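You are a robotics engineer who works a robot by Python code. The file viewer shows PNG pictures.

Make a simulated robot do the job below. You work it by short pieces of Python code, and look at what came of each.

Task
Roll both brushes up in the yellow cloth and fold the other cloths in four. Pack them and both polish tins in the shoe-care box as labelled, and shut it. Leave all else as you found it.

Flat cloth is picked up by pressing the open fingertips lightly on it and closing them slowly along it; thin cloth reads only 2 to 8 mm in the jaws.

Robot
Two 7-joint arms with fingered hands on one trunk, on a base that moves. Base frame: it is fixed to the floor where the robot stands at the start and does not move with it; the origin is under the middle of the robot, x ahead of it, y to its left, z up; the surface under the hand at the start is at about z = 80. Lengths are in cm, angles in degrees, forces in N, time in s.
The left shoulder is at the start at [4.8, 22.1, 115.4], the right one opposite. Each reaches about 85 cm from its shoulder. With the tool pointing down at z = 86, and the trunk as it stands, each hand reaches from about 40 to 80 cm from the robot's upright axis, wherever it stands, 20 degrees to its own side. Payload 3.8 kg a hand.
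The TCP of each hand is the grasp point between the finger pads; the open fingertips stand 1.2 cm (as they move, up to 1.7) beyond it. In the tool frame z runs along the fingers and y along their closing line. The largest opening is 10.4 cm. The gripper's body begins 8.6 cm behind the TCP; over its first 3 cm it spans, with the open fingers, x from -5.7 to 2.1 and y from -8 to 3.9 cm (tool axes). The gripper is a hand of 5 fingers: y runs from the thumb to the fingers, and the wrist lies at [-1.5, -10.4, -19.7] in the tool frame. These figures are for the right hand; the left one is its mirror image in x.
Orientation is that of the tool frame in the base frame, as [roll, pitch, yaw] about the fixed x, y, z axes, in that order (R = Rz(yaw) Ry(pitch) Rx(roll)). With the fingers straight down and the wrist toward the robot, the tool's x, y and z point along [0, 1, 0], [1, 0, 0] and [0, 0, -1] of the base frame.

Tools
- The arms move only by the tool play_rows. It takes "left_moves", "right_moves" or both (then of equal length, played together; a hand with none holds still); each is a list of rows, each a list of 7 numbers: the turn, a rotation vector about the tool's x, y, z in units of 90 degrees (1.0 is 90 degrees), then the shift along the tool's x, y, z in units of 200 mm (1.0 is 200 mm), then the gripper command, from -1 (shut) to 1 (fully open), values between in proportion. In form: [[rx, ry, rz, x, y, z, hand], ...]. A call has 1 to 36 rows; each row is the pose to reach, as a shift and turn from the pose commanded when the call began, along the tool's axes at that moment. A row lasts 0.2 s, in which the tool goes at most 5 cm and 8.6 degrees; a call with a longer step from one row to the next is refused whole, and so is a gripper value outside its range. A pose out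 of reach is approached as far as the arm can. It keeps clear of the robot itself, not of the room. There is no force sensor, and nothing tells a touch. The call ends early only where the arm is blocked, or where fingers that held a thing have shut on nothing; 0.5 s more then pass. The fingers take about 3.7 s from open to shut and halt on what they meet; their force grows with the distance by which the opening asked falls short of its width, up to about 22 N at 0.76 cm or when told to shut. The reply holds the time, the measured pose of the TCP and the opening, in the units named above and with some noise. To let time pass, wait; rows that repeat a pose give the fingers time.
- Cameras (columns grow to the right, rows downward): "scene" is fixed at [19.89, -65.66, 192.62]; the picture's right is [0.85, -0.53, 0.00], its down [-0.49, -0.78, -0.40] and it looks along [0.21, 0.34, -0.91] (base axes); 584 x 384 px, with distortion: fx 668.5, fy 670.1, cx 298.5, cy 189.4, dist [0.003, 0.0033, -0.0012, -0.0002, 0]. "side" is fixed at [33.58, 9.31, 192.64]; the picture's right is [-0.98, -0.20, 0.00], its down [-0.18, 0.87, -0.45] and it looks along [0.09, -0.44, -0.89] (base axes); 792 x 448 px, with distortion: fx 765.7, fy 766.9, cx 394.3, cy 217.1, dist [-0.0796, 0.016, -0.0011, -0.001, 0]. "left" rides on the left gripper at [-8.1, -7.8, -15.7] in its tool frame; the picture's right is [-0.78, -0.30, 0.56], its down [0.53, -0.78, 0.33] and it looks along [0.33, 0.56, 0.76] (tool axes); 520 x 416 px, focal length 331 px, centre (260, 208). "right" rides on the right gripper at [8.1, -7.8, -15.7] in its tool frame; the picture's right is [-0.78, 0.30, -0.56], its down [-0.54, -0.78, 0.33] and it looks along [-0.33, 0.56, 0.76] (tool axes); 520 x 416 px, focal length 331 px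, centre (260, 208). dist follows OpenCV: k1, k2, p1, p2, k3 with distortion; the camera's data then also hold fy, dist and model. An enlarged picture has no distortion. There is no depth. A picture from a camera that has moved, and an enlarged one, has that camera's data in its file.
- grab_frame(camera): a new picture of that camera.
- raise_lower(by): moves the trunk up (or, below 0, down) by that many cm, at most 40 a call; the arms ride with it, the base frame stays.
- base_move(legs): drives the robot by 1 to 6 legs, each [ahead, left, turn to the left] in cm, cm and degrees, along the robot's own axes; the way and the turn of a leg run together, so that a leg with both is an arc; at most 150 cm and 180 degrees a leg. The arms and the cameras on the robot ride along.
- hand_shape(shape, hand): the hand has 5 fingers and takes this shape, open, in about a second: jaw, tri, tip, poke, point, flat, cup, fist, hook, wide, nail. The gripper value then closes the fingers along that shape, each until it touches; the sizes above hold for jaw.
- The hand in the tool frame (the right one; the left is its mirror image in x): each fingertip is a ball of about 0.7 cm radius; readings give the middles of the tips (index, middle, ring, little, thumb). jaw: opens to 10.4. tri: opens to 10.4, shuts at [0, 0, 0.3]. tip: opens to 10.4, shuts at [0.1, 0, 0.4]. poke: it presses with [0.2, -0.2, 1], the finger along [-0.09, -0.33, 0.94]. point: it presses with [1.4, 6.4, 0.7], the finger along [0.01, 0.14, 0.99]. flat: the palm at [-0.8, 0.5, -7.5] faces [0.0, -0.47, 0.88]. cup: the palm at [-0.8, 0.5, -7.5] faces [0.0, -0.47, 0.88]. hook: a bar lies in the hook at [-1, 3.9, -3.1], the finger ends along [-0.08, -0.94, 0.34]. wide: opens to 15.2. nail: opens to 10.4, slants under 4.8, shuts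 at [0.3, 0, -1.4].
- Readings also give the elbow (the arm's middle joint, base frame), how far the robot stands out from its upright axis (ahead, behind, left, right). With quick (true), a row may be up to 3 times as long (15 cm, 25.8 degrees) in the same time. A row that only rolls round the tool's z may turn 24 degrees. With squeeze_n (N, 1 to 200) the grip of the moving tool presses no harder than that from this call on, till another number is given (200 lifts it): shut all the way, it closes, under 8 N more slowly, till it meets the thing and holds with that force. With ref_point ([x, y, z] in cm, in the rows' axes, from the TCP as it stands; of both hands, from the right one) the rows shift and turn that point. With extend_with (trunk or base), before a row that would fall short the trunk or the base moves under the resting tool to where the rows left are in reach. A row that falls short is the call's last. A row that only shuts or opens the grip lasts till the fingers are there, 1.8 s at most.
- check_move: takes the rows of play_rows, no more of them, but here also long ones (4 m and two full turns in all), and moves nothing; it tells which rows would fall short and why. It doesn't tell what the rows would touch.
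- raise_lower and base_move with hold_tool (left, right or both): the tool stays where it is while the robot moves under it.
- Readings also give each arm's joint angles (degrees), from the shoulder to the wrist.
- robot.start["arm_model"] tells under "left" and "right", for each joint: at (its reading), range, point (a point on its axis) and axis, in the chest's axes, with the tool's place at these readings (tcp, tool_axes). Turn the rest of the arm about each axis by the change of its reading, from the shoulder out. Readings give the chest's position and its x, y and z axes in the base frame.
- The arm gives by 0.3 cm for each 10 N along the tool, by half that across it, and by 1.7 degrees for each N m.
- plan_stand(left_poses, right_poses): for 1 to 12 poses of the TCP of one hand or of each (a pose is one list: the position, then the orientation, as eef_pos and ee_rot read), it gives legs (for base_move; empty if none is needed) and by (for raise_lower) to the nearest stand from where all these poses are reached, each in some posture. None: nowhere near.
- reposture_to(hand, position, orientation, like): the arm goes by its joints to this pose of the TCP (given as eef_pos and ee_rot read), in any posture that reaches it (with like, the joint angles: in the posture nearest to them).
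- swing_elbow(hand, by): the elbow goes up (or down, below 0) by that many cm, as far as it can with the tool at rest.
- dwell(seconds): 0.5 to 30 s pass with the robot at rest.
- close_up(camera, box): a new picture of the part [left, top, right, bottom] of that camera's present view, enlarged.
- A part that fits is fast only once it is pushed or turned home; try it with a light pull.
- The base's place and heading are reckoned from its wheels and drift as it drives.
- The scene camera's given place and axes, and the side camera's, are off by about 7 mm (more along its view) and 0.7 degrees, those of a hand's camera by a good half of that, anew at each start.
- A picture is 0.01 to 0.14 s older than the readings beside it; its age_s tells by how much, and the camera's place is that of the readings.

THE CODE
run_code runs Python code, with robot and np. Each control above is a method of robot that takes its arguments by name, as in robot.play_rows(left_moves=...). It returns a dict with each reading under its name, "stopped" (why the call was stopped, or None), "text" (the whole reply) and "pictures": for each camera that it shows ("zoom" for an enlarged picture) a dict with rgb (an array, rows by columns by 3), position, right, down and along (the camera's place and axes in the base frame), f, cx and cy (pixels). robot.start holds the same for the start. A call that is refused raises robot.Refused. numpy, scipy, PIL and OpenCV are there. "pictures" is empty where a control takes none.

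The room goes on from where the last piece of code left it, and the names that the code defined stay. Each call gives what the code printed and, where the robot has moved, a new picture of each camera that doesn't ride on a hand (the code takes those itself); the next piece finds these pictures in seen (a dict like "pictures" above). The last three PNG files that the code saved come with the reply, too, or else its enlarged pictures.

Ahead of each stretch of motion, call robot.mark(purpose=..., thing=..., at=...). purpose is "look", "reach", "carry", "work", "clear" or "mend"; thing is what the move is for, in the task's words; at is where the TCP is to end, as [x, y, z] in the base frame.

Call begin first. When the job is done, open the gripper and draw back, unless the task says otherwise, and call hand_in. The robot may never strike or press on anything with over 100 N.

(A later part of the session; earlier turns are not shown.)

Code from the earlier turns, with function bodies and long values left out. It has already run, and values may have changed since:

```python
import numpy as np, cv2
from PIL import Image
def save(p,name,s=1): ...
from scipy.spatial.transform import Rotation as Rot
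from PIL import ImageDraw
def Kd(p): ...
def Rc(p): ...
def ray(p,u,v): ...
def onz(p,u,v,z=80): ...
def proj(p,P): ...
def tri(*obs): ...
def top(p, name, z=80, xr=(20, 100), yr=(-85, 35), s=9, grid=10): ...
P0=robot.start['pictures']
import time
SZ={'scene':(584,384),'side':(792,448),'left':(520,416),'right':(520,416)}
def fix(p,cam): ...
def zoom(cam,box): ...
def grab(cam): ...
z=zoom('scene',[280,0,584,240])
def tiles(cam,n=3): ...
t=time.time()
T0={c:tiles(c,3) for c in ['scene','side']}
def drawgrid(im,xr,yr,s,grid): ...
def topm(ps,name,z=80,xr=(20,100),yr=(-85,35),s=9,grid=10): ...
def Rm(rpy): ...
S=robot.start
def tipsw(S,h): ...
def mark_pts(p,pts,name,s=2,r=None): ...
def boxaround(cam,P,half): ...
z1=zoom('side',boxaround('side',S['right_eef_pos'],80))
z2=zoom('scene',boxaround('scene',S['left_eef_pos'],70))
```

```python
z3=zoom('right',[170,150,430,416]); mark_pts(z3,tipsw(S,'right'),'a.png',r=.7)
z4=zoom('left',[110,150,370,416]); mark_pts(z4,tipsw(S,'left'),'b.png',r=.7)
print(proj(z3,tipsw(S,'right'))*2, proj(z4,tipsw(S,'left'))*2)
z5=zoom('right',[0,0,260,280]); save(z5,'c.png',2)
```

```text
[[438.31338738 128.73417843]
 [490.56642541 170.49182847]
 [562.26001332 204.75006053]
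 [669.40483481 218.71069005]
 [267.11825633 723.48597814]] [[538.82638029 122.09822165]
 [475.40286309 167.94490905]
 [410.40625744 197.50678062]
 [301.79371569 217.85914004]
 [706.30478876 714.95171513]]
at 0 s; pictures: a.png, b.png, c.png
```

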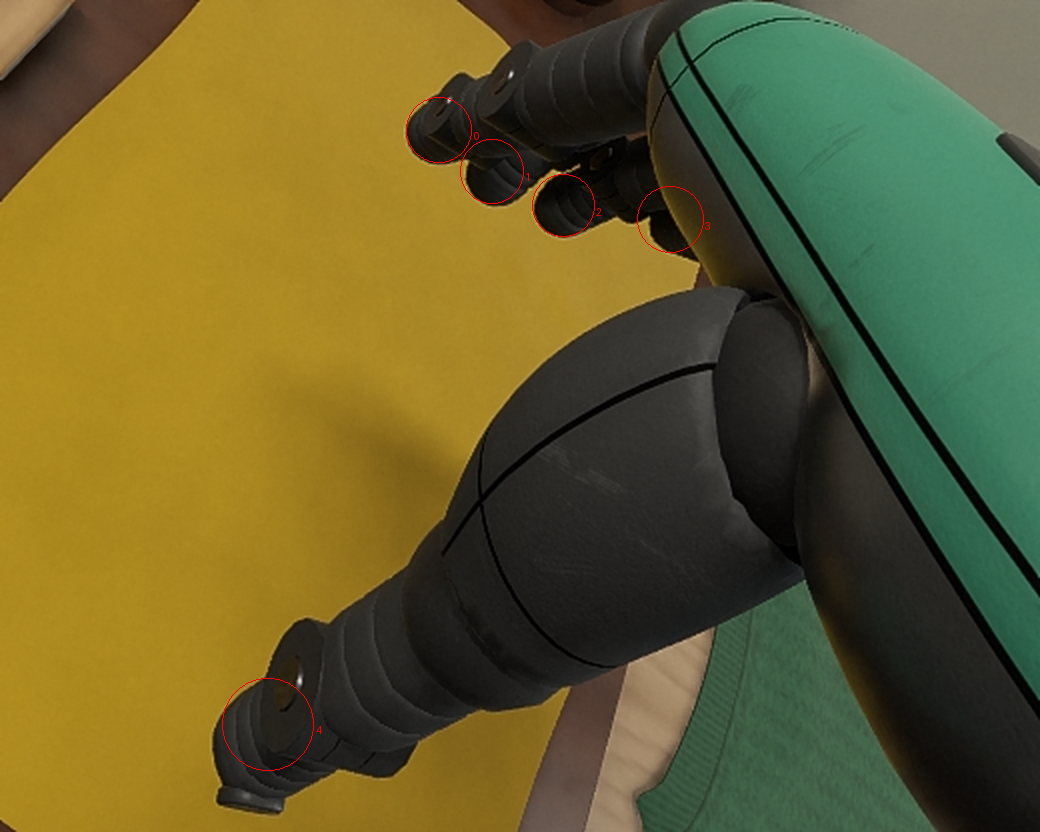

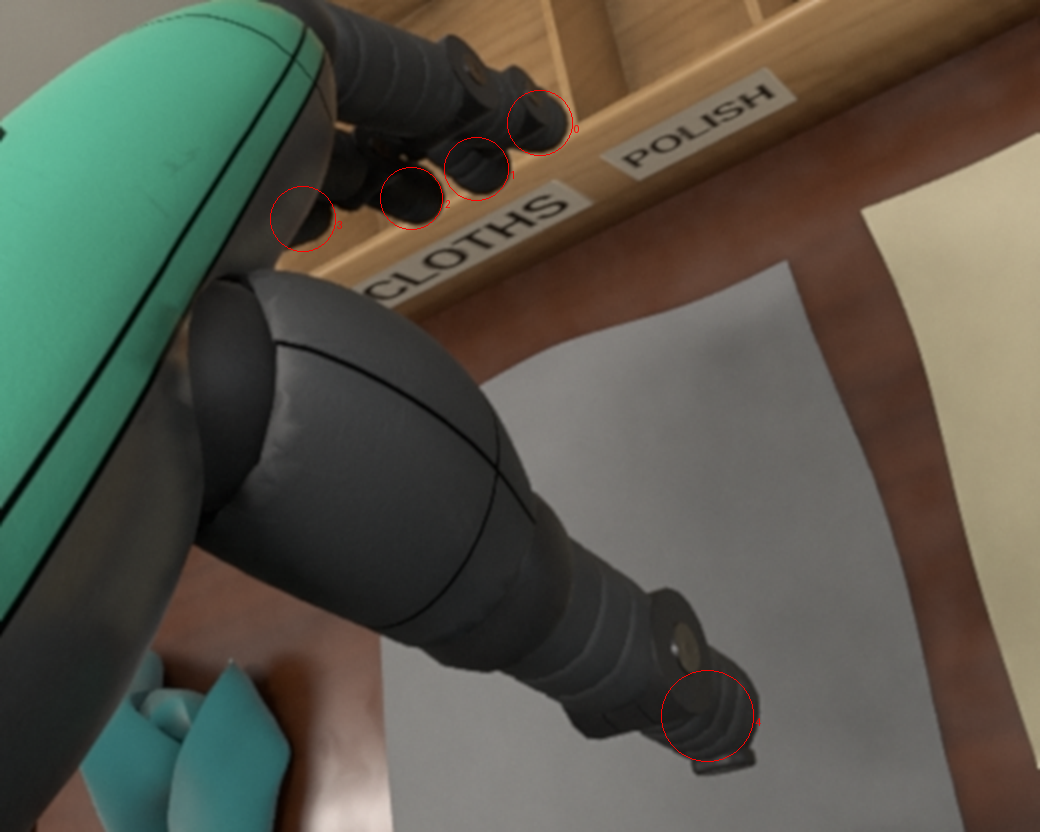

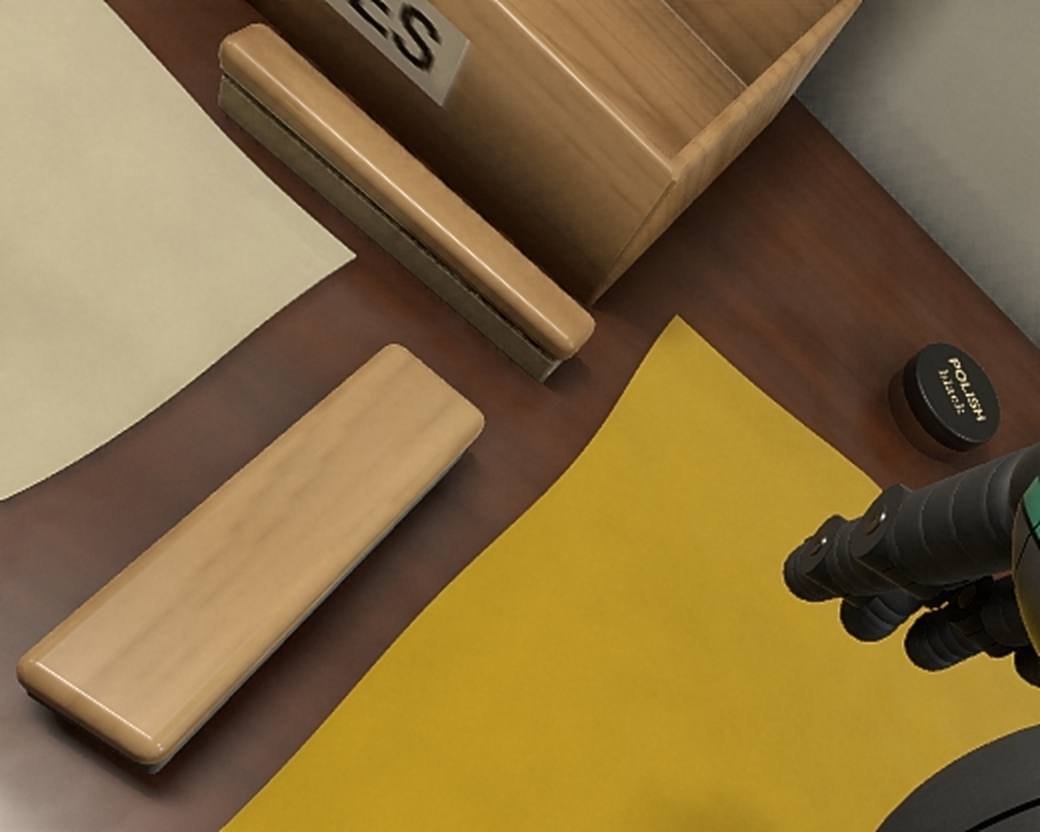

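```python
from scipy.optimize import least_squares
def camdir(cam,u,v,y0=30):
    p=T0[cam][0]; P=np.array([95-v/12,y0-u/12,80.]); d=Rc(p)@(P-p['position']); return d/np.linalg.norm(d)
def zdir(p,u,v):
    o,r=ray(p,u,v); return Rc(p)@r
sc=lambda u,v:('scene',camdir('scene',u,v)); si=lambda u,v:('side',camdir('side',u,v)); ri=lambda u,v:('right',camdir('right',u,v)); le=lambda u,v:('left',camdir('left',u,v,50))
OB={
'yFL':([sc(908.5,371),ri(903,386)],'t'),
'yFR':([sc(1226.5,413),si(1220.5,431.5)],'t'),
'yNL':([si(842,790.5),ri(840,789)],'t'),
'cFR':([sc(776.5,468),si(776.5,479.5),ri(772.5,480)],'t'),
'cFL':([sc(477,415),le(712,406)],'t'),
'gFR':([sc(432.5,417),le(667.5,408)],'t'),
'tinK':([sc(1076,286),si(1089.5,309),ri(1084,278)],None),
'boxFRb':([sc(870,405),si(877,418),ri(864,419)],'t'),
'boxFRt':([sc(846,367),si(913,395),ri(865,294)],None),
'boxBRt':([sc(879,111),si(947,145)],None),
'div1B':([sc(476,79),si(541,105),le(748,14)],None),
'div1F':([sc(449,312),si(511,333),le(716,272)],None),
'div2F':([sc(333,298),le(588,254)],None),
'labLidTL':([sc(536,11),si(673,54)],None),
'labLidBR':([sc(761,69),si(864,107)],None),
'labFrontBR':([sc(757,382),si(782,401),ri(756,373)],None),
'labFrontBL':([sc(568,359),si(596,376),le(821,345)],None),
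'polBR':([sc(463,346),si(494,360),le(711,330)],None),
'floor1':([sc(515,124),si(541,142),le(758,113)],None),
'floor2':([sc(407,111),le(648,97)],None),
'floorR':([sc(866,167),si(896,188)],None),
'wide':([sc(820,605),si(835,618),ri(817,604)],None),
}
KN=[('side',zdir(z1,229,210),tipsw(S,'right')[0]),('side',zdir(z1,617,263),tipsw(S,'right')[4]),
    ('scene',zdir(z2,850/2,276/2),tipsw(S,'left')[0]),('scene',zdir(z2,310/2,531/2),tipsw(S,'left')[4])]
cams=['scene','side','left','right']; names=list(OB)
def campose(x,c):
    i=cams.index(c); p=T0[c][0]
    return p['position']+x[6*i:6*i+3], Rc(p)@Rot.from_rotvec(np.radians(x[6*i+3:6*i+6])).as_matrix().T
def res(x):
    r=[]
    for i,c in enumerate(cams):
        r+=list(x[6*i:6*i+3]/(0.6 if i<2 else 0.25))+list(x[6*i+3:6*i+6]/(0.5 if i<2 else 0.3))
    zt=x[24]; r.append((zt-80)/0.5)
    for k,n in enumerate(names):
        P=x[25+3*k:28+3*k]
        for c,d in OB[n][0]:
            o,Rr=campose(x,c); r+=list(np.cross(P-o,Rr.T@d)/0.12)
        if OB[n][1]=='t': r.append((P[2]-zt-(0.15 if n[0]!='b' else 0))/0.08)
    for c,d,P in KN:
        o,Rr=campose(x,c); r+=list(np.cross(P-o,Rr.T@d)/0.25)
    return np.array(r)
x0=np.zeros(25+3*len(names)); x0[24]=80; x0[25:]=np.tile([60,-30,80],len(names))
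sol=least_squares(res,x0,loss='soft_l1'); X=sol.x
print(sol.cost, X[:24].reshape(4,6).round(2), X[24])
for k,n in enumerate(names):
    P=X[25+3*k:28+3*k]; print(n,P.round(2),[round(float(np.linalg.norm(np.cross(P-campose(X,c)[0],campose(X,c)[1].T@d))),2) for c,d in OB[n][0]])
```

```text
23.693860967264285 [[ 0.5   0.53 -0.38  0.21  0.33 -0.56]
 [ 0.2   0.45  1.48  0.25 -0.17  0.24]
 [-0.37  0.03 -0.01 -0.06  0.08 -0.12]
 [ 0.26  0.02  0.16  0.18 -0.46 -0.2 ]] 79.77795823409485
yFL [ 63.91 -45.3   79.92] [0.04, 0.05]
yFR [ 60.19 -71.6   79.92] [0.03, 0.03]
yNL [ 29.79 -39.85  79.92] [0.04, 0.04]
cFR [ 56.01 -34.23  79.91] [0.02, 0.03, 0.07]
cFL [60.73 -9.37 79.93] [0.04, 0.04]
gFR [60.59 -5.66 79.93] [0.02, 0.02]
tinK [ 69.86 -59.29  82.1 ] [0.07, 0.1, 0.08]
boxFRb [ 61.21 -42.08  79.8 ] [0.06, 0.58, 0.08]
boxFRt [ 61.19 -41.85  87.88] [0.03, 0.04, 0.01]
boxBRt [ 80.96 -44.57  87.64] [0.04, 0.04]
div1B [ 84.51 -12.91  86.59] [0.03, 0.06, 0.06]
div1F [ 66.34 -10.64  86.76] [0.05, 0.16, 0.22]
div2F [66.95 -2.34 87.89] [0.04, 0.04]
labLidTL [ 84.79 -21.03  94.05] [0.01, 0.01]
labLidBR [ 82.25 -36.47  91.09] [0.02, 0.02]
labFrontBR [ 62.   -33.55  82.72] [0.11, 0.05, 0.05]
labFrontBL [ 64.01 -18.25  82.86] [0.07, 0.07, 0.0]
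polBR [65.18 -9.79 82.92] [0.01, 0.04, 0.05]
floor1 [ 83.81 -13.55  81.41] [0.08, 0.39, 0.29]
floor2 [85.36 -4.39 80.91] [0.01, 0.01]
floorR [ 79.22 -42.62  83.22] [0.12, 0.11]
wide [ 44.17 -38.23  82.21] [0.05, 0.03, 0.07]
at 0 s; pictures: none, as the robot has not moved
```

```python
CORR={c:campose(X,c) for c in ['scene','side']}
def fix(p,cam):
    p=dict(p); p['cam']=cam
    if cam in CORR:
        o,Rr=CORR[cam]; p['position']=o; p['right'],p['down'],p['along']=Rr
    return p
T0c={c:[fix(p,c) for p in T0[c]] for c in T0}
ZT=79.8
TH=np.radians(-7.2)   # table heading
EA=np.array([np.cos(TH),np.sin(TH),0]); EB=np.array([-np.sin(TH),np.cos(TH),0]); EZ=np.array([0,0,1.])
RT=np.stack([EA,EB,EZ],1)
def W(a,b=None,z=None):
    v=np.array(a,float) if b is None else np.array([a,b,z],float)
    return v@RT.T
def Tb(P): return np.array(P,float)@RT
def tmap(ps,name,z=ZT+.15,ar=(25,95),br=(-75,35),s=12,grid=5,pts=None):
    if isinstance(ps,dict): ps=[ps]
    Wd=int((br[1]-br[0])*s); H=int((ar[1]-ar[0])*s)
    Y,Xx=np.meshgrid(br[1]-(np.arange(Wd)+.5)/s,ar[1]-(np.arange(H)+.5)/s)
    PP=W(np.stack([Xx.ravel(),Y.ravel(),np.full(Xx.size,z)],1))
    out=np.zeros((H,Wd,3),np.uint8); best=np.zeros((H,Wd))
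    for p in ps:
        uv=proj(p,PP).astype(np.float32); h,w=p['rgb'].shape[:2]
        u=uv[:,0].reshape(H,Wd); v=uv[:,1].reshape(H,Wd)
        im=cv2.remap(np.asarray(p['rgb']).astype(np.uint8),u,v,cv2.INTER_CUBIC)
        m=np.minimum(np.minimum(u,w-1-u),np.minimum(v,h-1-v))
        k=m>best; out[k]=im[k]; best[k]=m[k]
    I=drawgrid(out,ar,br,s,grid)
    if pts is not None:
        D=ImageDraw.Draw(I)
        for a,b in np.array(pts)[:,:2]:
            u=(br[1]-b)*s; v=(ar[1]-a)*s; D.ellipse([u-3,v-3,u+3,v+3],outline=(255,0,0))
    if name: I.save(name)
    return I
ps=fix(P0['side'],'side'); pc=fix(P0['scene'],'scene')
print('leg foot',Tb(onz(ps,525,287,0)),'light table corner',Tb(onz(ps,614,155,76)),Tb(onz(ps,655,0,76)))
print('base front',Tb(onz(pc,203,310,25)),Tb(onz(pc,130,197,25)),Tb(onz(pc,190,368,25)))
def cat(ims,name,vert=False):
    if vert:
        I=Image.new('RGB',(max(i.width for i in ims),sum(i.height for i in ims))); y=0
        for i in ims: I.paste(i,(0,y)); y+=i.height
    else:
        I=Image.new('RGB',(sum(i.width for i in ims),max(i.height for i in ims))); x=0
        for i in ims: I.paste(i,(x,0)); x+=i.width
    I.save(name)
tmap(T0c['side'],'a.png',ar=(15,95),br=(-85,15),s=12)
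tmap(T0c['scene'],'b.png',ar=(25,95),br=(-75,35),s=12)
cat([tmap(T0c[c],None,z=82.2,ar=(35,72),br=(-42,-15),s=18) for c in ['scene','side','right']],'c.png')
for k,n in enumerate(names): print(n,Tb(X[25+3*k:28+3*k]).round(2))
```

```text
leg foot [ 24.47176682 -69.64533707   0.        ] light table corner [ 18.72743619 -66.95881088  76.        ] [  18.07039003 -106.41695702   76.        ]
base front [ 22.91692832 -14.54412432  25.        ] [16.71132098 22.91906797 25.        ] [ 14.61694821 -26.49848263  25.        ]
yFL [ 69.08 -36.93  79.92]
yFR [ 68.69 -63.49  79.92]
yNL [ 34.55 -35.8   79.92]
cFR [ 59.86 -26.94  79.91]
cFL [61.42 -1.69 79.93]
gFR [60.82  1.97 79.93]
tinK [ 76.74 -50.07  82.1 ]
boxFRb [ 66.   -34.08  79.8 ]
boxFRt [ 65.96 -33.85  87.88]
boxBRt [ 85.9  -34.08  87.64]
div1B [85.46 -2.21 86.59]
div1F [67.15 -2.24 86.76]
div2F [66.71  6.07 87.89]
labLidTL [ 86.76 -10.24  94.05]
labLidBR [ 86.17 -25.88  91.09]
labFrontBR [ 65.72 -25.52  82.72]
labFrontBL [ 65.79 -10.08  82.86]
polBR [65.9  -1.55 82.92]
floor1 [84.85 -2.93 81.41]
floor2 [85.24  6.34 80.91]
floorR [ 83.93 -32.35  83.22]
wide [ 48.62 -32.39  82.21]
at 0 s; pictures: a.png, b.png, c.png
```

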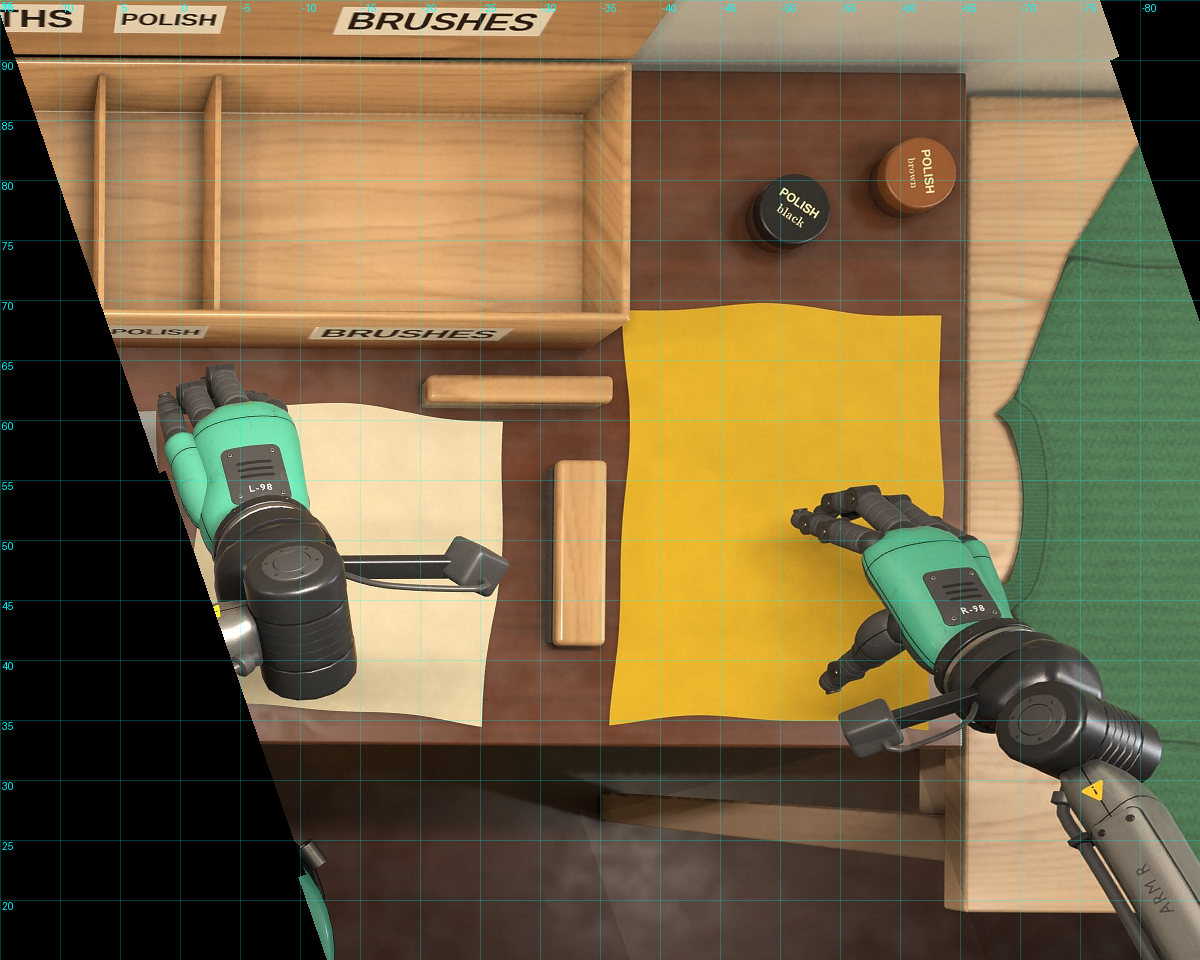

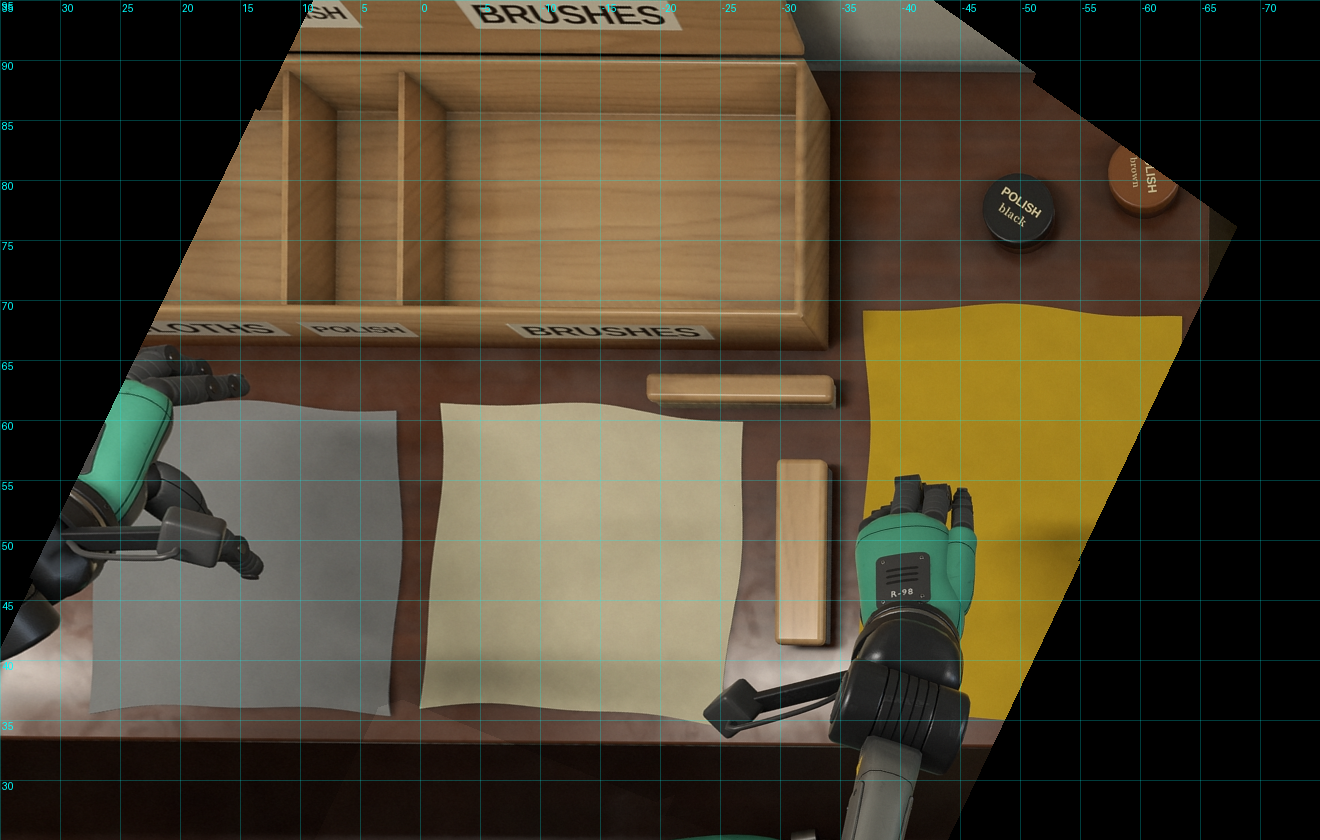

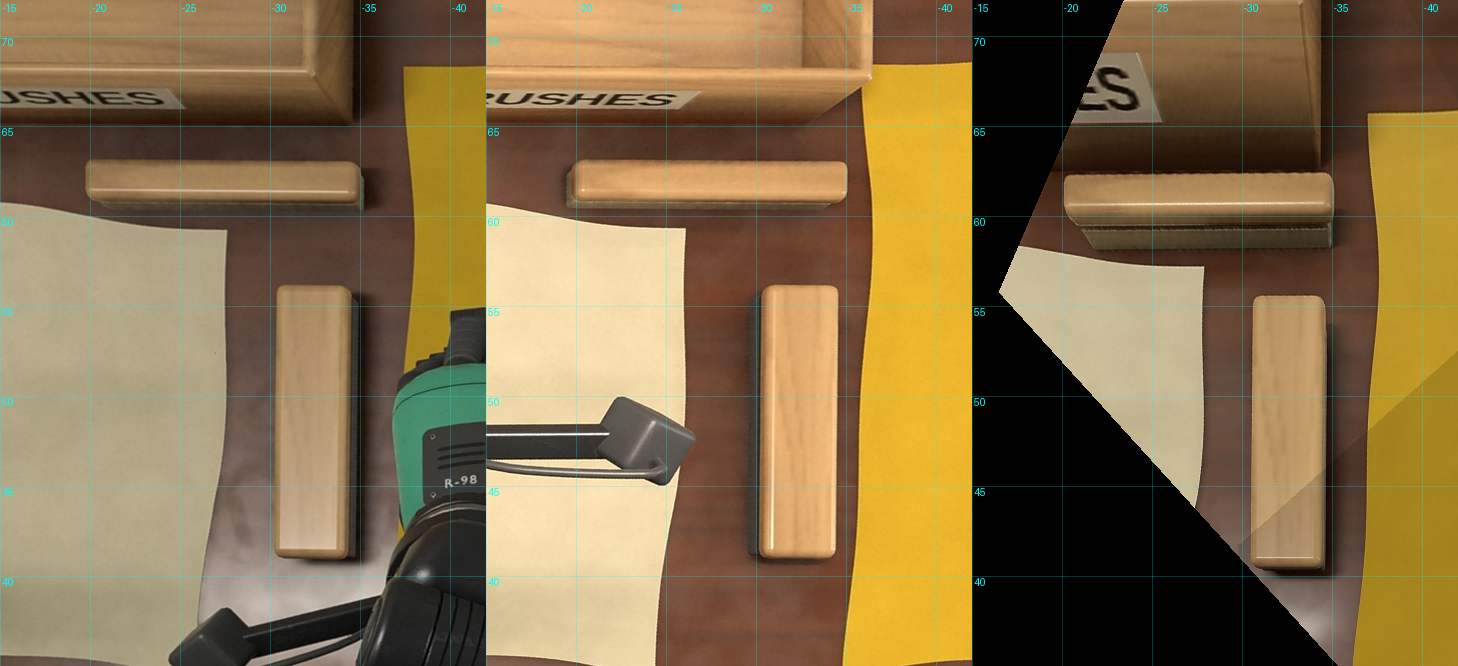

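```python
AM=robot.start['arm_model']
def fk(h,q):
    m=AM[h]; Rr=np.eye(3); t=np.zeros(3); pts=[]
    for i in range(7):
        ax=np.array(m['axis'][i]); ax=ax/np.linalg.norm(ax); p=np.array(m['point'][i])
        pts.append(Rr@p+t)
        Ri=Rot.from_rotvec(ax*np.radians(q[i]-m['at'][i])).as_matrix()
        t=Rr@(p-Ri@p)+t; Rr=Rr@Ri
    return Rr@np.array(m['tcp'])+t, Rr@np.array(m['tool_axes']).T, np.array(pts)
def chest(S): return np.array(S['chest position']), np.array(S['chest axes']).T
def chest_at(a,b,hd,S=S):
    # chest pose for a base at table coords a,b and heading hd (table axes)
    c,Rch=chest(S); x,y,h=S['robot x, y, heading']
    R0=Rot.from_euler('z',h,degrees=True).as_matrix(); R1=RT@Rot.from_euler('z',hd,degrees=True).as_matrix()
    return R1@R0.T@(c-np.array([x,y,0]))+W(a,b,0), R1@R0.T@Rch
def ik(h,P,Rg,q0,ch,w=0.01):
    c,Rch=ch; Pl=Rch.T@(P-c); Rl=Rch.T@Rg
    rg=np.array(AM[h]['range']); q0=np.clip(q0,rg[:,0]+1.01,rg[:,1]-1.01)
    def f(q):
        p,Rr,_=fk(h,q); return np.r_[p-Pl, np.degrees(Rot.from_matrix(Rr@Rl.T).as_rotvec())*.4, w*(q-q0)]
    s=least_squares(f,q0,bounds=(rg[:,0]+1,rg[:,1]-1),max_nfev=40)
    p,Rr,pts=fk(h,s.x)
    return s.x, np.linalg.norm(s.fun[:6]), Tb(Rch@pts[3]+c)
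R_STD=np.array([[0,1,0],[1,0,0],[0,0,-1.]]).T
def ori(yaw=0,pitch=0,roll=0):
    # table axes. yaw: fingers turned to the left; pitch>0: tips swing away from the wrist side (hand leans back); roll: about the closing line
    return RT@Rot.from_euler('z',yaw,degrees=True).as_matrix()@Rot.from_euler('y',-pitch,degrees=True).as_matrix()@Rot.from_euler('x',roll,degrees=True).as_matrix()@R_STD
def rpy(Rr): return Rot.from_matrix(Rr).as_euler('xyz',degrees=True)
def P6(a,b,z,yaw=0,pitch=0,roll=0): return list(W(a,b,z))+list(rpy(ori(yaw,pitch,roll)))
for h in ['left','right']:
    p,Rr,pts=fk(h,S[h+'_joint angles']); c,Rch=chest(S); print(Rch@p+c, rpy(Rch@Rr))
def chain(h,poses,ch,q=None):
    q=np.array(S[h+'_joint angles']) if q is None else q
    for ps_ in poses:
        q,e,el=ik(h,W(ps_[:3]),ori(*ps_[3:]),q,ch); print(h[0],ps_,q.round(0),round(e,2),el.round(0))
    return q
ch=chest_at(2,-38,0)
chain('right',[(45,-45,95,0),(48.6,-32.4,81,90),(48,-50,81,0),(62,-27.4,81,0),(37,-60,81,20),(52,-60,85,20,-20),(67,-60,81,0),(42,-60,82,0,20)],ch)
chain('left',[(50,-25,100,0),(37,-39,81,-20),(52,-39,85,-20,-20),(67,-39,81,-20),(42,-39,82,-20,20)],ch)
print(robot.plan_stand(left_poses=[P6(37,-39,81,-20),P6(67,-39,81,-20)],right_poses=[P6(37,-60,81,20),P6(67,-60,81,20),P6(48.6,-32.4,81,90),P6(62,-27.4,81,0)])['text'])
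```

```text
[ 49.34956076  -7.20548433 103.81150221] [ 1.79749002e+02 -6.60468008e-02  8.99522014e+01]
[ 37.38508919 -49.29967596  95.4863761 ] [-1.79645072e+02  1.72196322e-01  8.98381330e+01]
r (45, -45, 95, 0) [-43. 146.  52. 132.  65. -62. 103.] 0.15 [ 28. -75. 130.]
r (48.6, -32.4, 81, 90) [-65. 146.  50. 109. 123. -17. -44.] 8.19 [ 32. -75. 121.]
r (48, -50, 81, 0) [-50. 146.  13. 124. 163.  34. -19.] 8.8 [ 29. -76. 126.]
r (62, -27.4, 81, 0) [-65. 146.  41. 106. 163.  20. -23.] 20.95 [ 32. -75. 121.]
r (37, -60, 81, 20) [-34. 146.  -6. 142. 163.  36. -37.] 0.51 [ 25. -77. 131.]
r (52, -60, 85, 20, -20) [-45. 146.  24. 102. 111. -31.  25.] 0.1 [ 28. -76. 128.]
r (67, -60, 81, 0) [-65. 146.  38.  84.  66. -26.  73.] 1.71 [ 32. -75. 121.]
r (42, -60, 82, 0, 20) [-65. 111.  26. 142. -13. -65. 114.] 0.07 [ 19. -87. 116.]
l (50, -25, 100, 0) [ 93.  55. -77. 126.  58. -86.  69.] 0.02 [ 26.   6. 114.]
l (37, -39, 81, -20) [ 72.  36. -99. 132.  22. -80.  82.] 0.02 [ 30.  -1. 104.]
l (52, -39, 85, -20, -20) [ 79.  23. -81.  91.  60. -80.  47.] 0.04 [ 34.  -8. 107.]
l (67, -39, 81, -20) [ 77.  15. -82.  64.  49. -52.  38.] 0.02 [ 34. -11. 106.]
l (42, -39, 82, -20, 20) [ 52.  41. -88. 131.  -8. -73.  77.] 0.05 [24.  1. 99.]
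legs: [[7.5, -30.0, 0.0], [0.0, 0.0, -30.0]]
by: 0.0
at 0 s; pictures: scene, side
```

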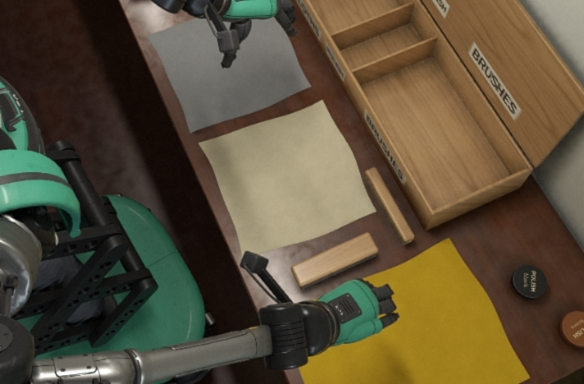

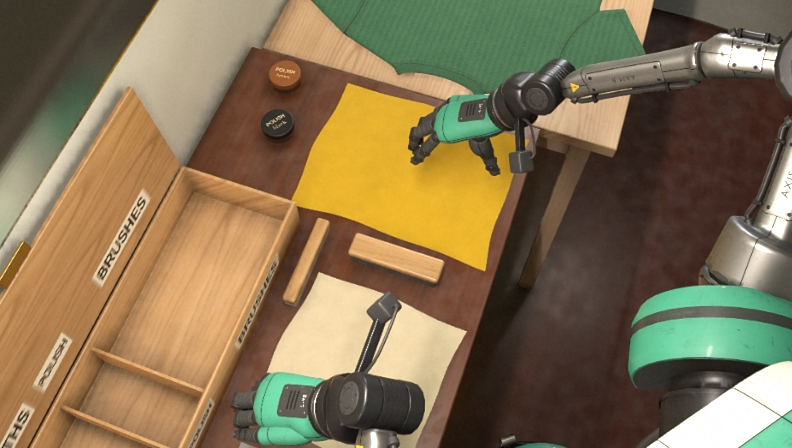

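```python
from scipy.interpolate import PchipInterpolator, CubicSpline
DR={'dh':0.0,'d':np.zeros(3),'c':np.zeros(3)}   # drift: true = Rz(dh)(rep-c)+c+d
def Rdr(): return Rot.from_euler('z',DR['dh'],degrees=True).as_matrix()
def true(P): return Rdr()@(np.array(P,float)-DR['c'])+DR['c']+DR['d']
def untrue(P): return Rdr().T@(np.array(P,float)-DR['c']-DR['d'])+DR['c']
def fix(p,cam):
    p=dict(p); p['cam']=cam
    if cam in CORR:
        o,Rr=CORR[cam]; p['position']=o; p['right'],p['down'],p['along']=Rr
    else:
        p['position']=true(p['position'])
        for k in ['right','down','along']: p[k]=Rdr()@np.array(p[k])
    return p
def angs(Rr):
    y,p,r=Rot.from_matrix(RT.T@Rr@R_STD.T).as_euler('ZYX',degrees=True); return np.array([y,-p,r])
def meas(h,s=None):
    s=s or S
    return np.r_[Tb(true(s[h+'_eef_pos'])),angs(Rdr()@Rm(s[h+'_ee_rot']))]
def tipsT(h,s=None):
    s=s or S
    return Tb(np.array([true(p) for p in tipsw(s,h)]))
CMD={h:np.r_[meas(h),10.4] for h in ['left','right']}   # a,b,z,yaw,pitch,roll,opening
GMAX={'left':10.4,'right':10.4}
def sync(h): CMD[h][:6]=meas(h)
def wp(h,prev,**k):
    v=np.array(prev,float)
    for i,n in enumerate(['a','b','z','yaw','pitch','roll','g']):
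        if n in k: v[i]=k[n]
        if 'd'+n in k: v[i]+=k['d'+n]
    return v
def path(h,ws):
    # ws: list of (rows, dict) ; pchip through the waypoints, starting and ending at rest
    ts=[0]; vs=[CMD[h].copy()]
    for n,k in ws:
        ts.append(ts[-1]+n); vs.append(wp(h,vs[-1],**k))
    ts=np.array(ts,float); vs=np.array(vs)
    if len(ts)==2:
        u=np.arange(1,int(ts[-1])+1)/ts[-1]; u=0.5*u+0.5*(3*u*u-2*u**3)
        return vs[0]+u[:,None]*(vs[1]-vs[0])
    f=PchipInterpolator(np.r_[-3,ts,ts[-1]+3],np.vstack([vs[0]-0.15*(vs[1]-vs[0]),vs,vs[-1]+0.15*(vs[-1]-vs[-2])]),axis=0)
    return f(np.arange(1,int(ts[-1])+1))
def rows(h,V,base=None):
    base=CMD[h] if base is None else base
    p0=W(base[:3]); R0=ori(*base[3:6]); out=[]
    for v in V:
        rv=Rot.from_matrix(R0.T@ori(*v[3:6])).as_rotvec()/(np.pi/2)
        out.append([float(x) for x in np.r_[rv,R0.T@(W(v[:3])-p0)/20,np.clip(2*v[6]/GMAX[h]-1,-1,1)]])
    return out
def steps(h,V):
    V=np.vstack([CMD[h],V]); d=np.linalg.norm(np.diff(V[:,:3],axis=0),axis=1).max()
    r=max(np.degrees(Rot.from_matrix(ori(*V[i,3:6]).T@ori(*V[i+1,3:6])).magnitude()) for i in range(len(V)-1))
    return round(d,2),round(r,2)
def show(hs=('left','right')):
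    for h in hs:
        print(h,'meas',meas(h).round(2),'w',S[h+'_gripper_width'],'cmd',CMD[h].round(2),'q',np.round(S[h+'_joint angles']).astype(int))
def mk(purpose,thing,at): robot.mark(purpose=purpose,thing=thing,at=[float(x) for x in untrue(W(at[:3])).round(1)])
def go(left=None,right=None,purpose=None,thing=None,check=False,quiet=False,**kw):
    global S
    Vs={h:(w if isinstance(w,np.ndarray) else path(h,w)) for h,w in (('left',left),('right',right)) if w is not None}
    n=max(len(v) for v in Vs.values())
    for h in Vs:
        if len(Vs[h])<n: Vs[h]=np.vstack([Vs[h]]+[Vs[h][-1:]]*(n-len(Vs[h])))
    st={h:steps(h,v) for h,v in Vs.items()}
    args={h+'_moves':rows(h,v) for h,v in Vs.items()}
    if check:
        r=robot.check_move(**args); print(n,st,r['text']); return r
    if purpose: mk(purpose,thing,(Vs['right'] if 'right' in Vs else Vs['left'])[-1])
    r=robot.play_rows(**args,**kw); S=r
    for h in Vs: CMD[h]=Vs[h][-1].copy()
    if r['stopped']:
        print('STOPPED',r['stopped']); print(r['text'][:600])
        for h in Vs: sync(h)
    if not quiet: show(list(Vs))
    return r
np.set_printoptions(suppress=True,linewidth=160)
show()
w1=[(12,dict(a=48.6,b=-32.4,z=88,yaw=88,pitch=0,roll=0,g=7)),(4,dict(z=84.5,yaw=90))]
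go(right=w1,check=True)
go(right=w1+[(2,dict(z=81.9)),(3,dict(z=88)),(12,dict(a=48,b=-50,z=83,yaw=0))],check=True);
chain('right',[(45,-40,92,40),(48.6,-32.4,88,90),(48.6,-32.4,82,90),(48,-42,86,45),(48,-50,82,0),(62,-27.4,82,0),(53,-50,82,0)],chest(S));
chain('right',[(48.6,-32.4,88,90),(48.6,-32.4,82,90),(48,-42,86,45),(48,-50,82,0),(62,-27.4,82,0),(53,-50,82,0)],chest(S),q=np.array([60,60,-80,100,30,-50,30.]));
```

```text
left meas [ 49.86  -1.01 103.77   7.1    0.2    0.1 ] w 10.38 cmd [ 49.86  -1.01 103.77   7.1    0.2    0.1   10.4 ] q [ 99  14 -79 100  56 -97  80]
right meas [ 43.26 -44.18  95.46   7.    -0.4   -0.1 ] w 10.38 cmd [ 43.26 -44.18  95.46   7.    -0.4   -0.1   10.4 ] q [ 22 137 -49 120 -32  15 150]
16 {'right': (np.float64(1.57), np.float64(8.83))} every row is in reach
right fingertips at the last pose, as now bent (base frame): [[44.2, -32.4, 84.2], [45.9, -32.5, 84.1], [47.6, -32.7, 84.5], [49.1, -33.1, 86.4], [43.4, -44.1, 84.3]]
33 {'right': (np.float64(2.94), np.float64(10.11))} every row is in reach
right fingertips at the last pose, as now bent (base frame): [[47.2, -55.8, 82.7], [47.0, -57.5, 82.6], [46.8, -59.1, 83.0], [46.4, -60.6, 84.9], [35.5, -54.9, 82.8]]
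r (45, -40, 92, 40) [ 29. 117. -47. 110. -35.  34. 121.] 0.02 [  9. -48. 127.]
r (48.6, -32.4, 88, 90) [ 49.  79. -47.  90. -62.  77.  99.] 0.05 [ 18. -48. 111.]
r (48.6, -32.4, 82, 90) [ 45.  75. -50.  86. -63.  72.  94.] 0.0 [ 18. -48. 109.]
r (48, -42, 86, 45) [ 44.  99. -59.  96. -50.  43. 120.] 0.03 [ 11. -50. 118.]
r (48, -50, 82, 0) [ -3. 115. -39.  99. -33.   4. 149.] 0.08 [ 15. -48. 126.]
r (62, -27.4, 82, 0) [-47. 146.   7.  95.  45. -12. 107.] 0.26 [ 31. -35. 127.]
r (53, -50, 82, 0) [-28. 124. -22.  90.  35.   8.  93.] 0.03 [ 22. -45. 126.]
r (48.6, -32.4, 88, 90) [ 57.  80. -56.  90. 120. -76. -81.] 0.07 [ 18. -49. 112.]
r (48.6, -32.4, 82, 90) [ 53.  77. -59.  86. 120. -70. -87.] 0.0 [ 19. -48. 110.]
r (48, -42, 86, 45) [ 51.  99. -65.  96. 128. -44. -59.] 0.02 [ 11. -50. 118.]
r (48, -50, 82, 0) [ 44. 103. -69.  99.  92. -20.   7.] 0.13 [ 10. -50. 119.]
r (62, -27.4, 82, 0) [ 61.  65. -66.  94.  49. -52.  45.] 0.04 [ 23. -45. 107.]
r (53, -50, 82, 0) [ 57.  93. -74.  90.  88. -28.   7.] 0.07 [ 13. -50. 115.]
at 0 s; pictures: scene, side
```

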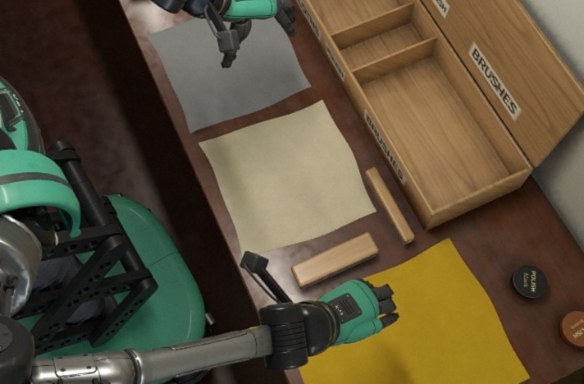

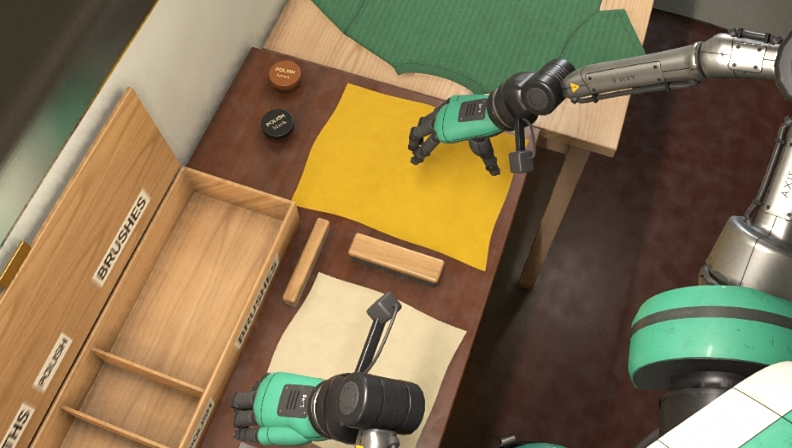

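```python
def chk(h,poses):
    V=[];prev=CMD[h]
    for k in poses: prev=wp(h,prev,**k); V.append(prev)
    r=robot.check_move(**{h+'_moves':rows(h,V)}); print(r['text']); return r
r=chk('right',[dict(a=48.6,b=-32.4,z=88,yaw=90,pitch=0,roll=0),dict(z=82),dict(z=87),dict(a=48,b=-50,yaw=0),dict(z=82),dict(z=88),dict(a=61.5,b=-27.4,pitch=8),dict(z=82),dict(z=88),dict(a=53,b=-50,pitch=0),dict(z=82)])
print(r.keys())
w1=[(14,dict(a=48.6,b=-32.4,z=88,yaw=88,pitch=0,roll=0,g=7)),(3,dict(z=85.5,yaw=90))]
print(steps('right',path('right',w1)))
go(right=w1,purpose='reach',thing='wide brush')
print(S['right_fingertips'],S['chest position'],S['chest axes'],S['clock'])
p=grab('right'); 
Z=[zoom('side',boxaround('side',W(50,-34,88),110)),zoom('scene',boxaround('scene',W(50,-34,88),100))]
cat([mark_pts(z,W(tipsT('right')),None,s=1,r=.7) for z in Z],'a.png')
mark_pts(p,W(np.array([[56.15,-30.3,82.2],[56.15,-34.5,82.2],[41.05,-30.3,82.2],[41.05,-34.5,82.2]])),'b.png')
tmap(p,'c.png',z=82.2,ar=(35,72),br=(-45,-15),s=18)
```

```text
every row is in reach
right fingertips at the last pose, as now bent (base frame): [[52.1, -56.4, 81.7], [52.0, -58.1, 81.6], [51.8, -59.8, 82.0], [51.4, -61.2, 83.9], [40.4, -55.5, 81.8]]
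dict_keys(['stopped', 'text', 'every row is in reach', 'right fingertips at the last pose, as now bent (base frame)', 'pictures'])
(np.float64(1.34), np.float64(7.45))
right meas [ 48.6  -32.38  85.45  90.    -0.1    0.1 ] w 7.08 cmd [ 48.6 -32.4  85.5  90.    0.    0.    7. ] q [ 32  72 -27  88 -70  80 100]
[[0.63, 4.18, 0.43], [-1.11, 4.24, 0.41], [-2.74, 4.34, -0.01], [-4.32, 4.36, -1.25], [0.0, -4.32, 0.32]] [0.9, -0.02, 115.9] [[0.9911, 0.0001, -0.1332], [0.0, 1.0, 0.0001], [0.1332, -0.0001, 0.9911]] 4.0
at 4 s; pictures: scene, side, a.png, b.png, c.png
```

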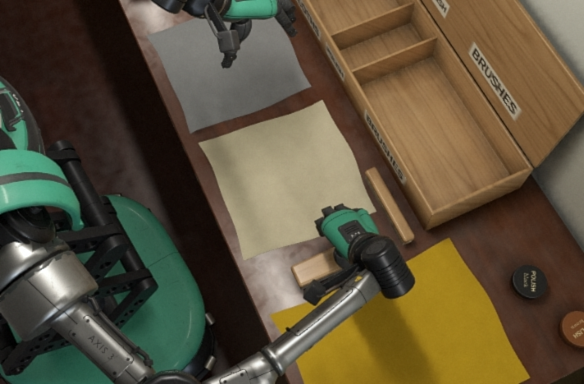

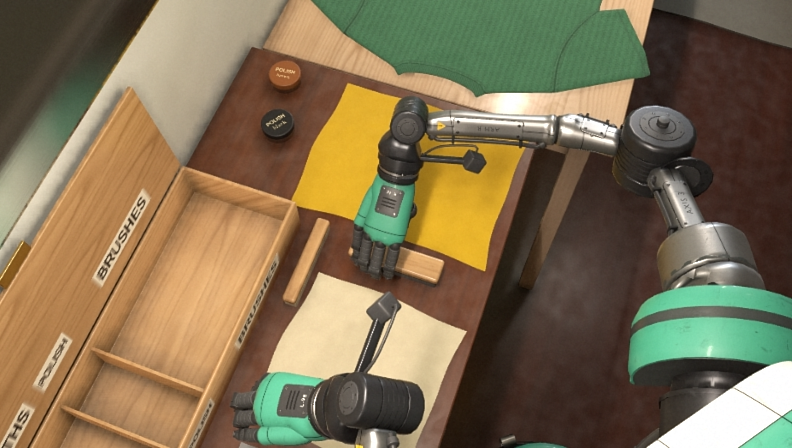

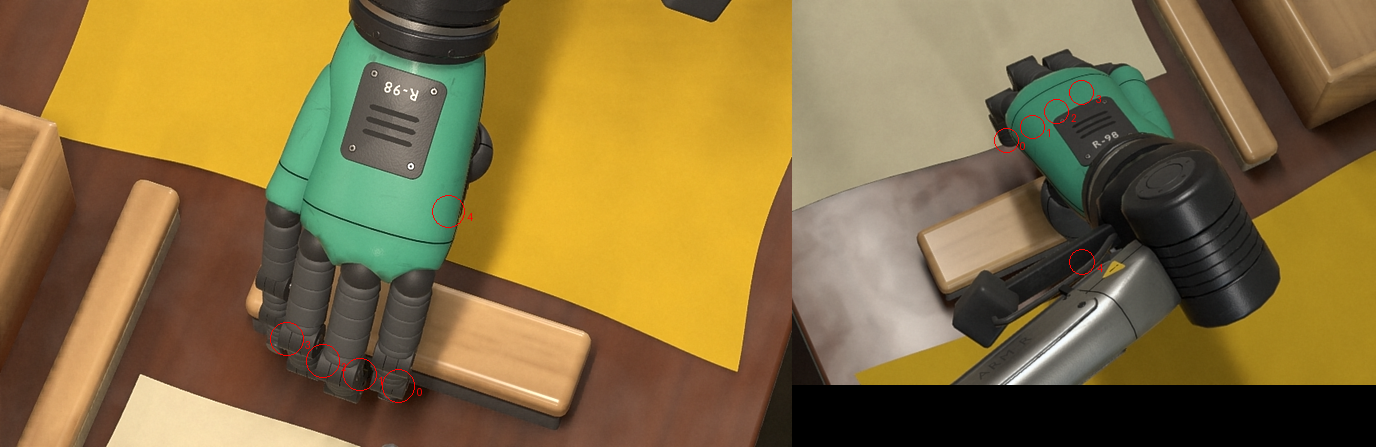

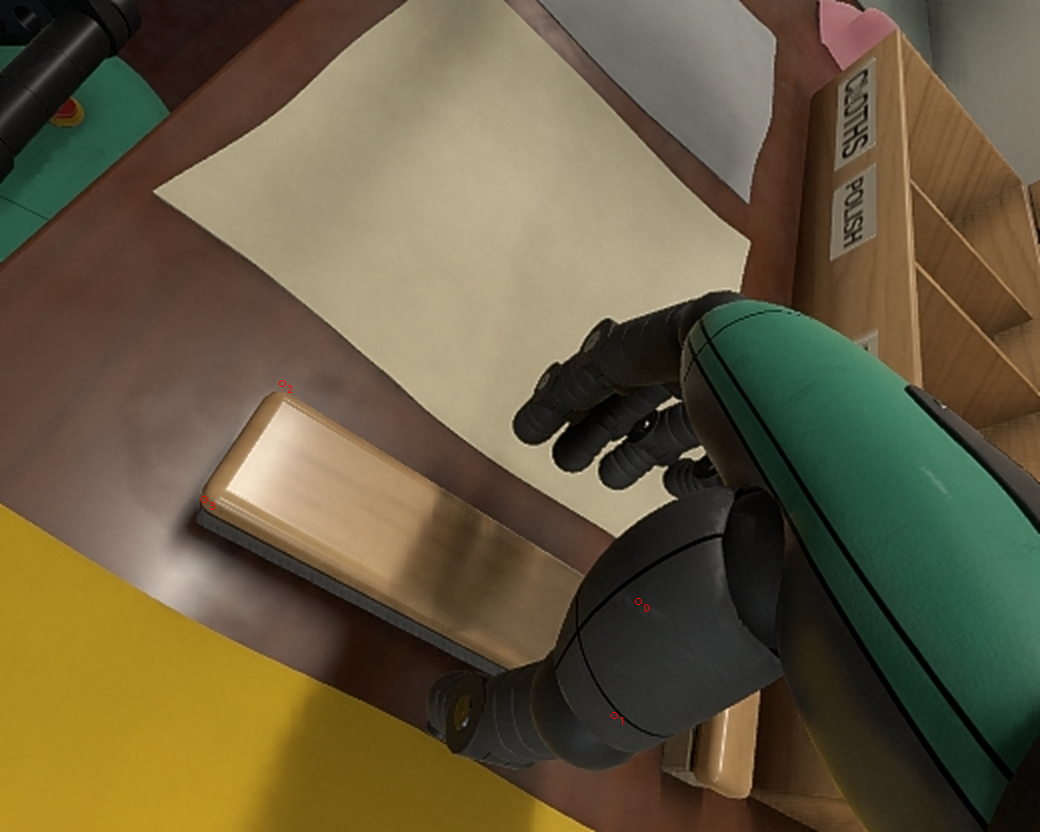

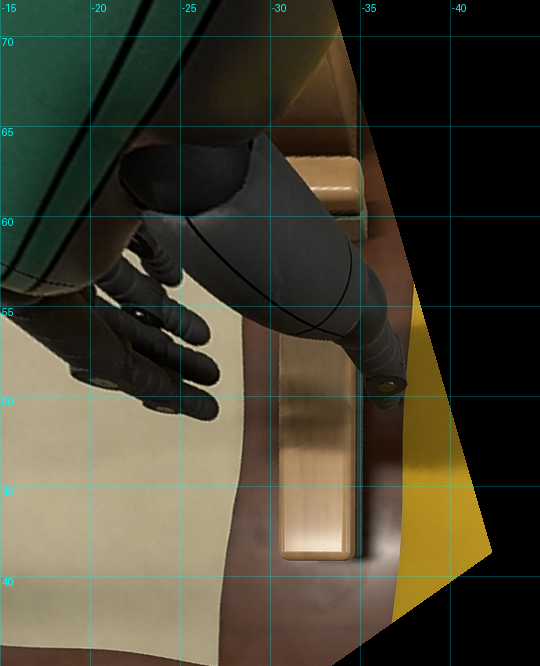

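```python
go(right=[(4,dict(z=81.8,b=-32.45,g=5.6)),(5,dict(g=3.0))],purpose='reach',thing='wide brush',squeeze_n=10)
print(S['right_fingertips'],S['clock'])
p=grab('right'); mark_pts(p,W(tipsT('right')),'b.png',r=.7)
Z=[zoom('side',boxaround('side',W(50,-34,85),90)),zoom('left',boxaround('left',W(50,-32,84),120))]
cat([mark_pts(z,W(tipsT('right')),None,s=1,r=.7) for z in Z],'a.png')
```

```text
right meas [ 48.59 -32.47  81.77  90.    -0.1    0.1 ] w 3.72 cmd [ 48.6  -32.45  81.8   90.     0.     0.     3.  ] q [ 30  70 -29  85 -72  78  97]
[[0.59, 2.64, 0.43], [-1.04, 2.77, 0.42], [-2.66, 2.52, 0.04], [-4.32, 2.39, -1.22], [0.06, -2.39, 0.27]] 6.7
at 7 s; pictures: scene, side, b.png, a.png
```

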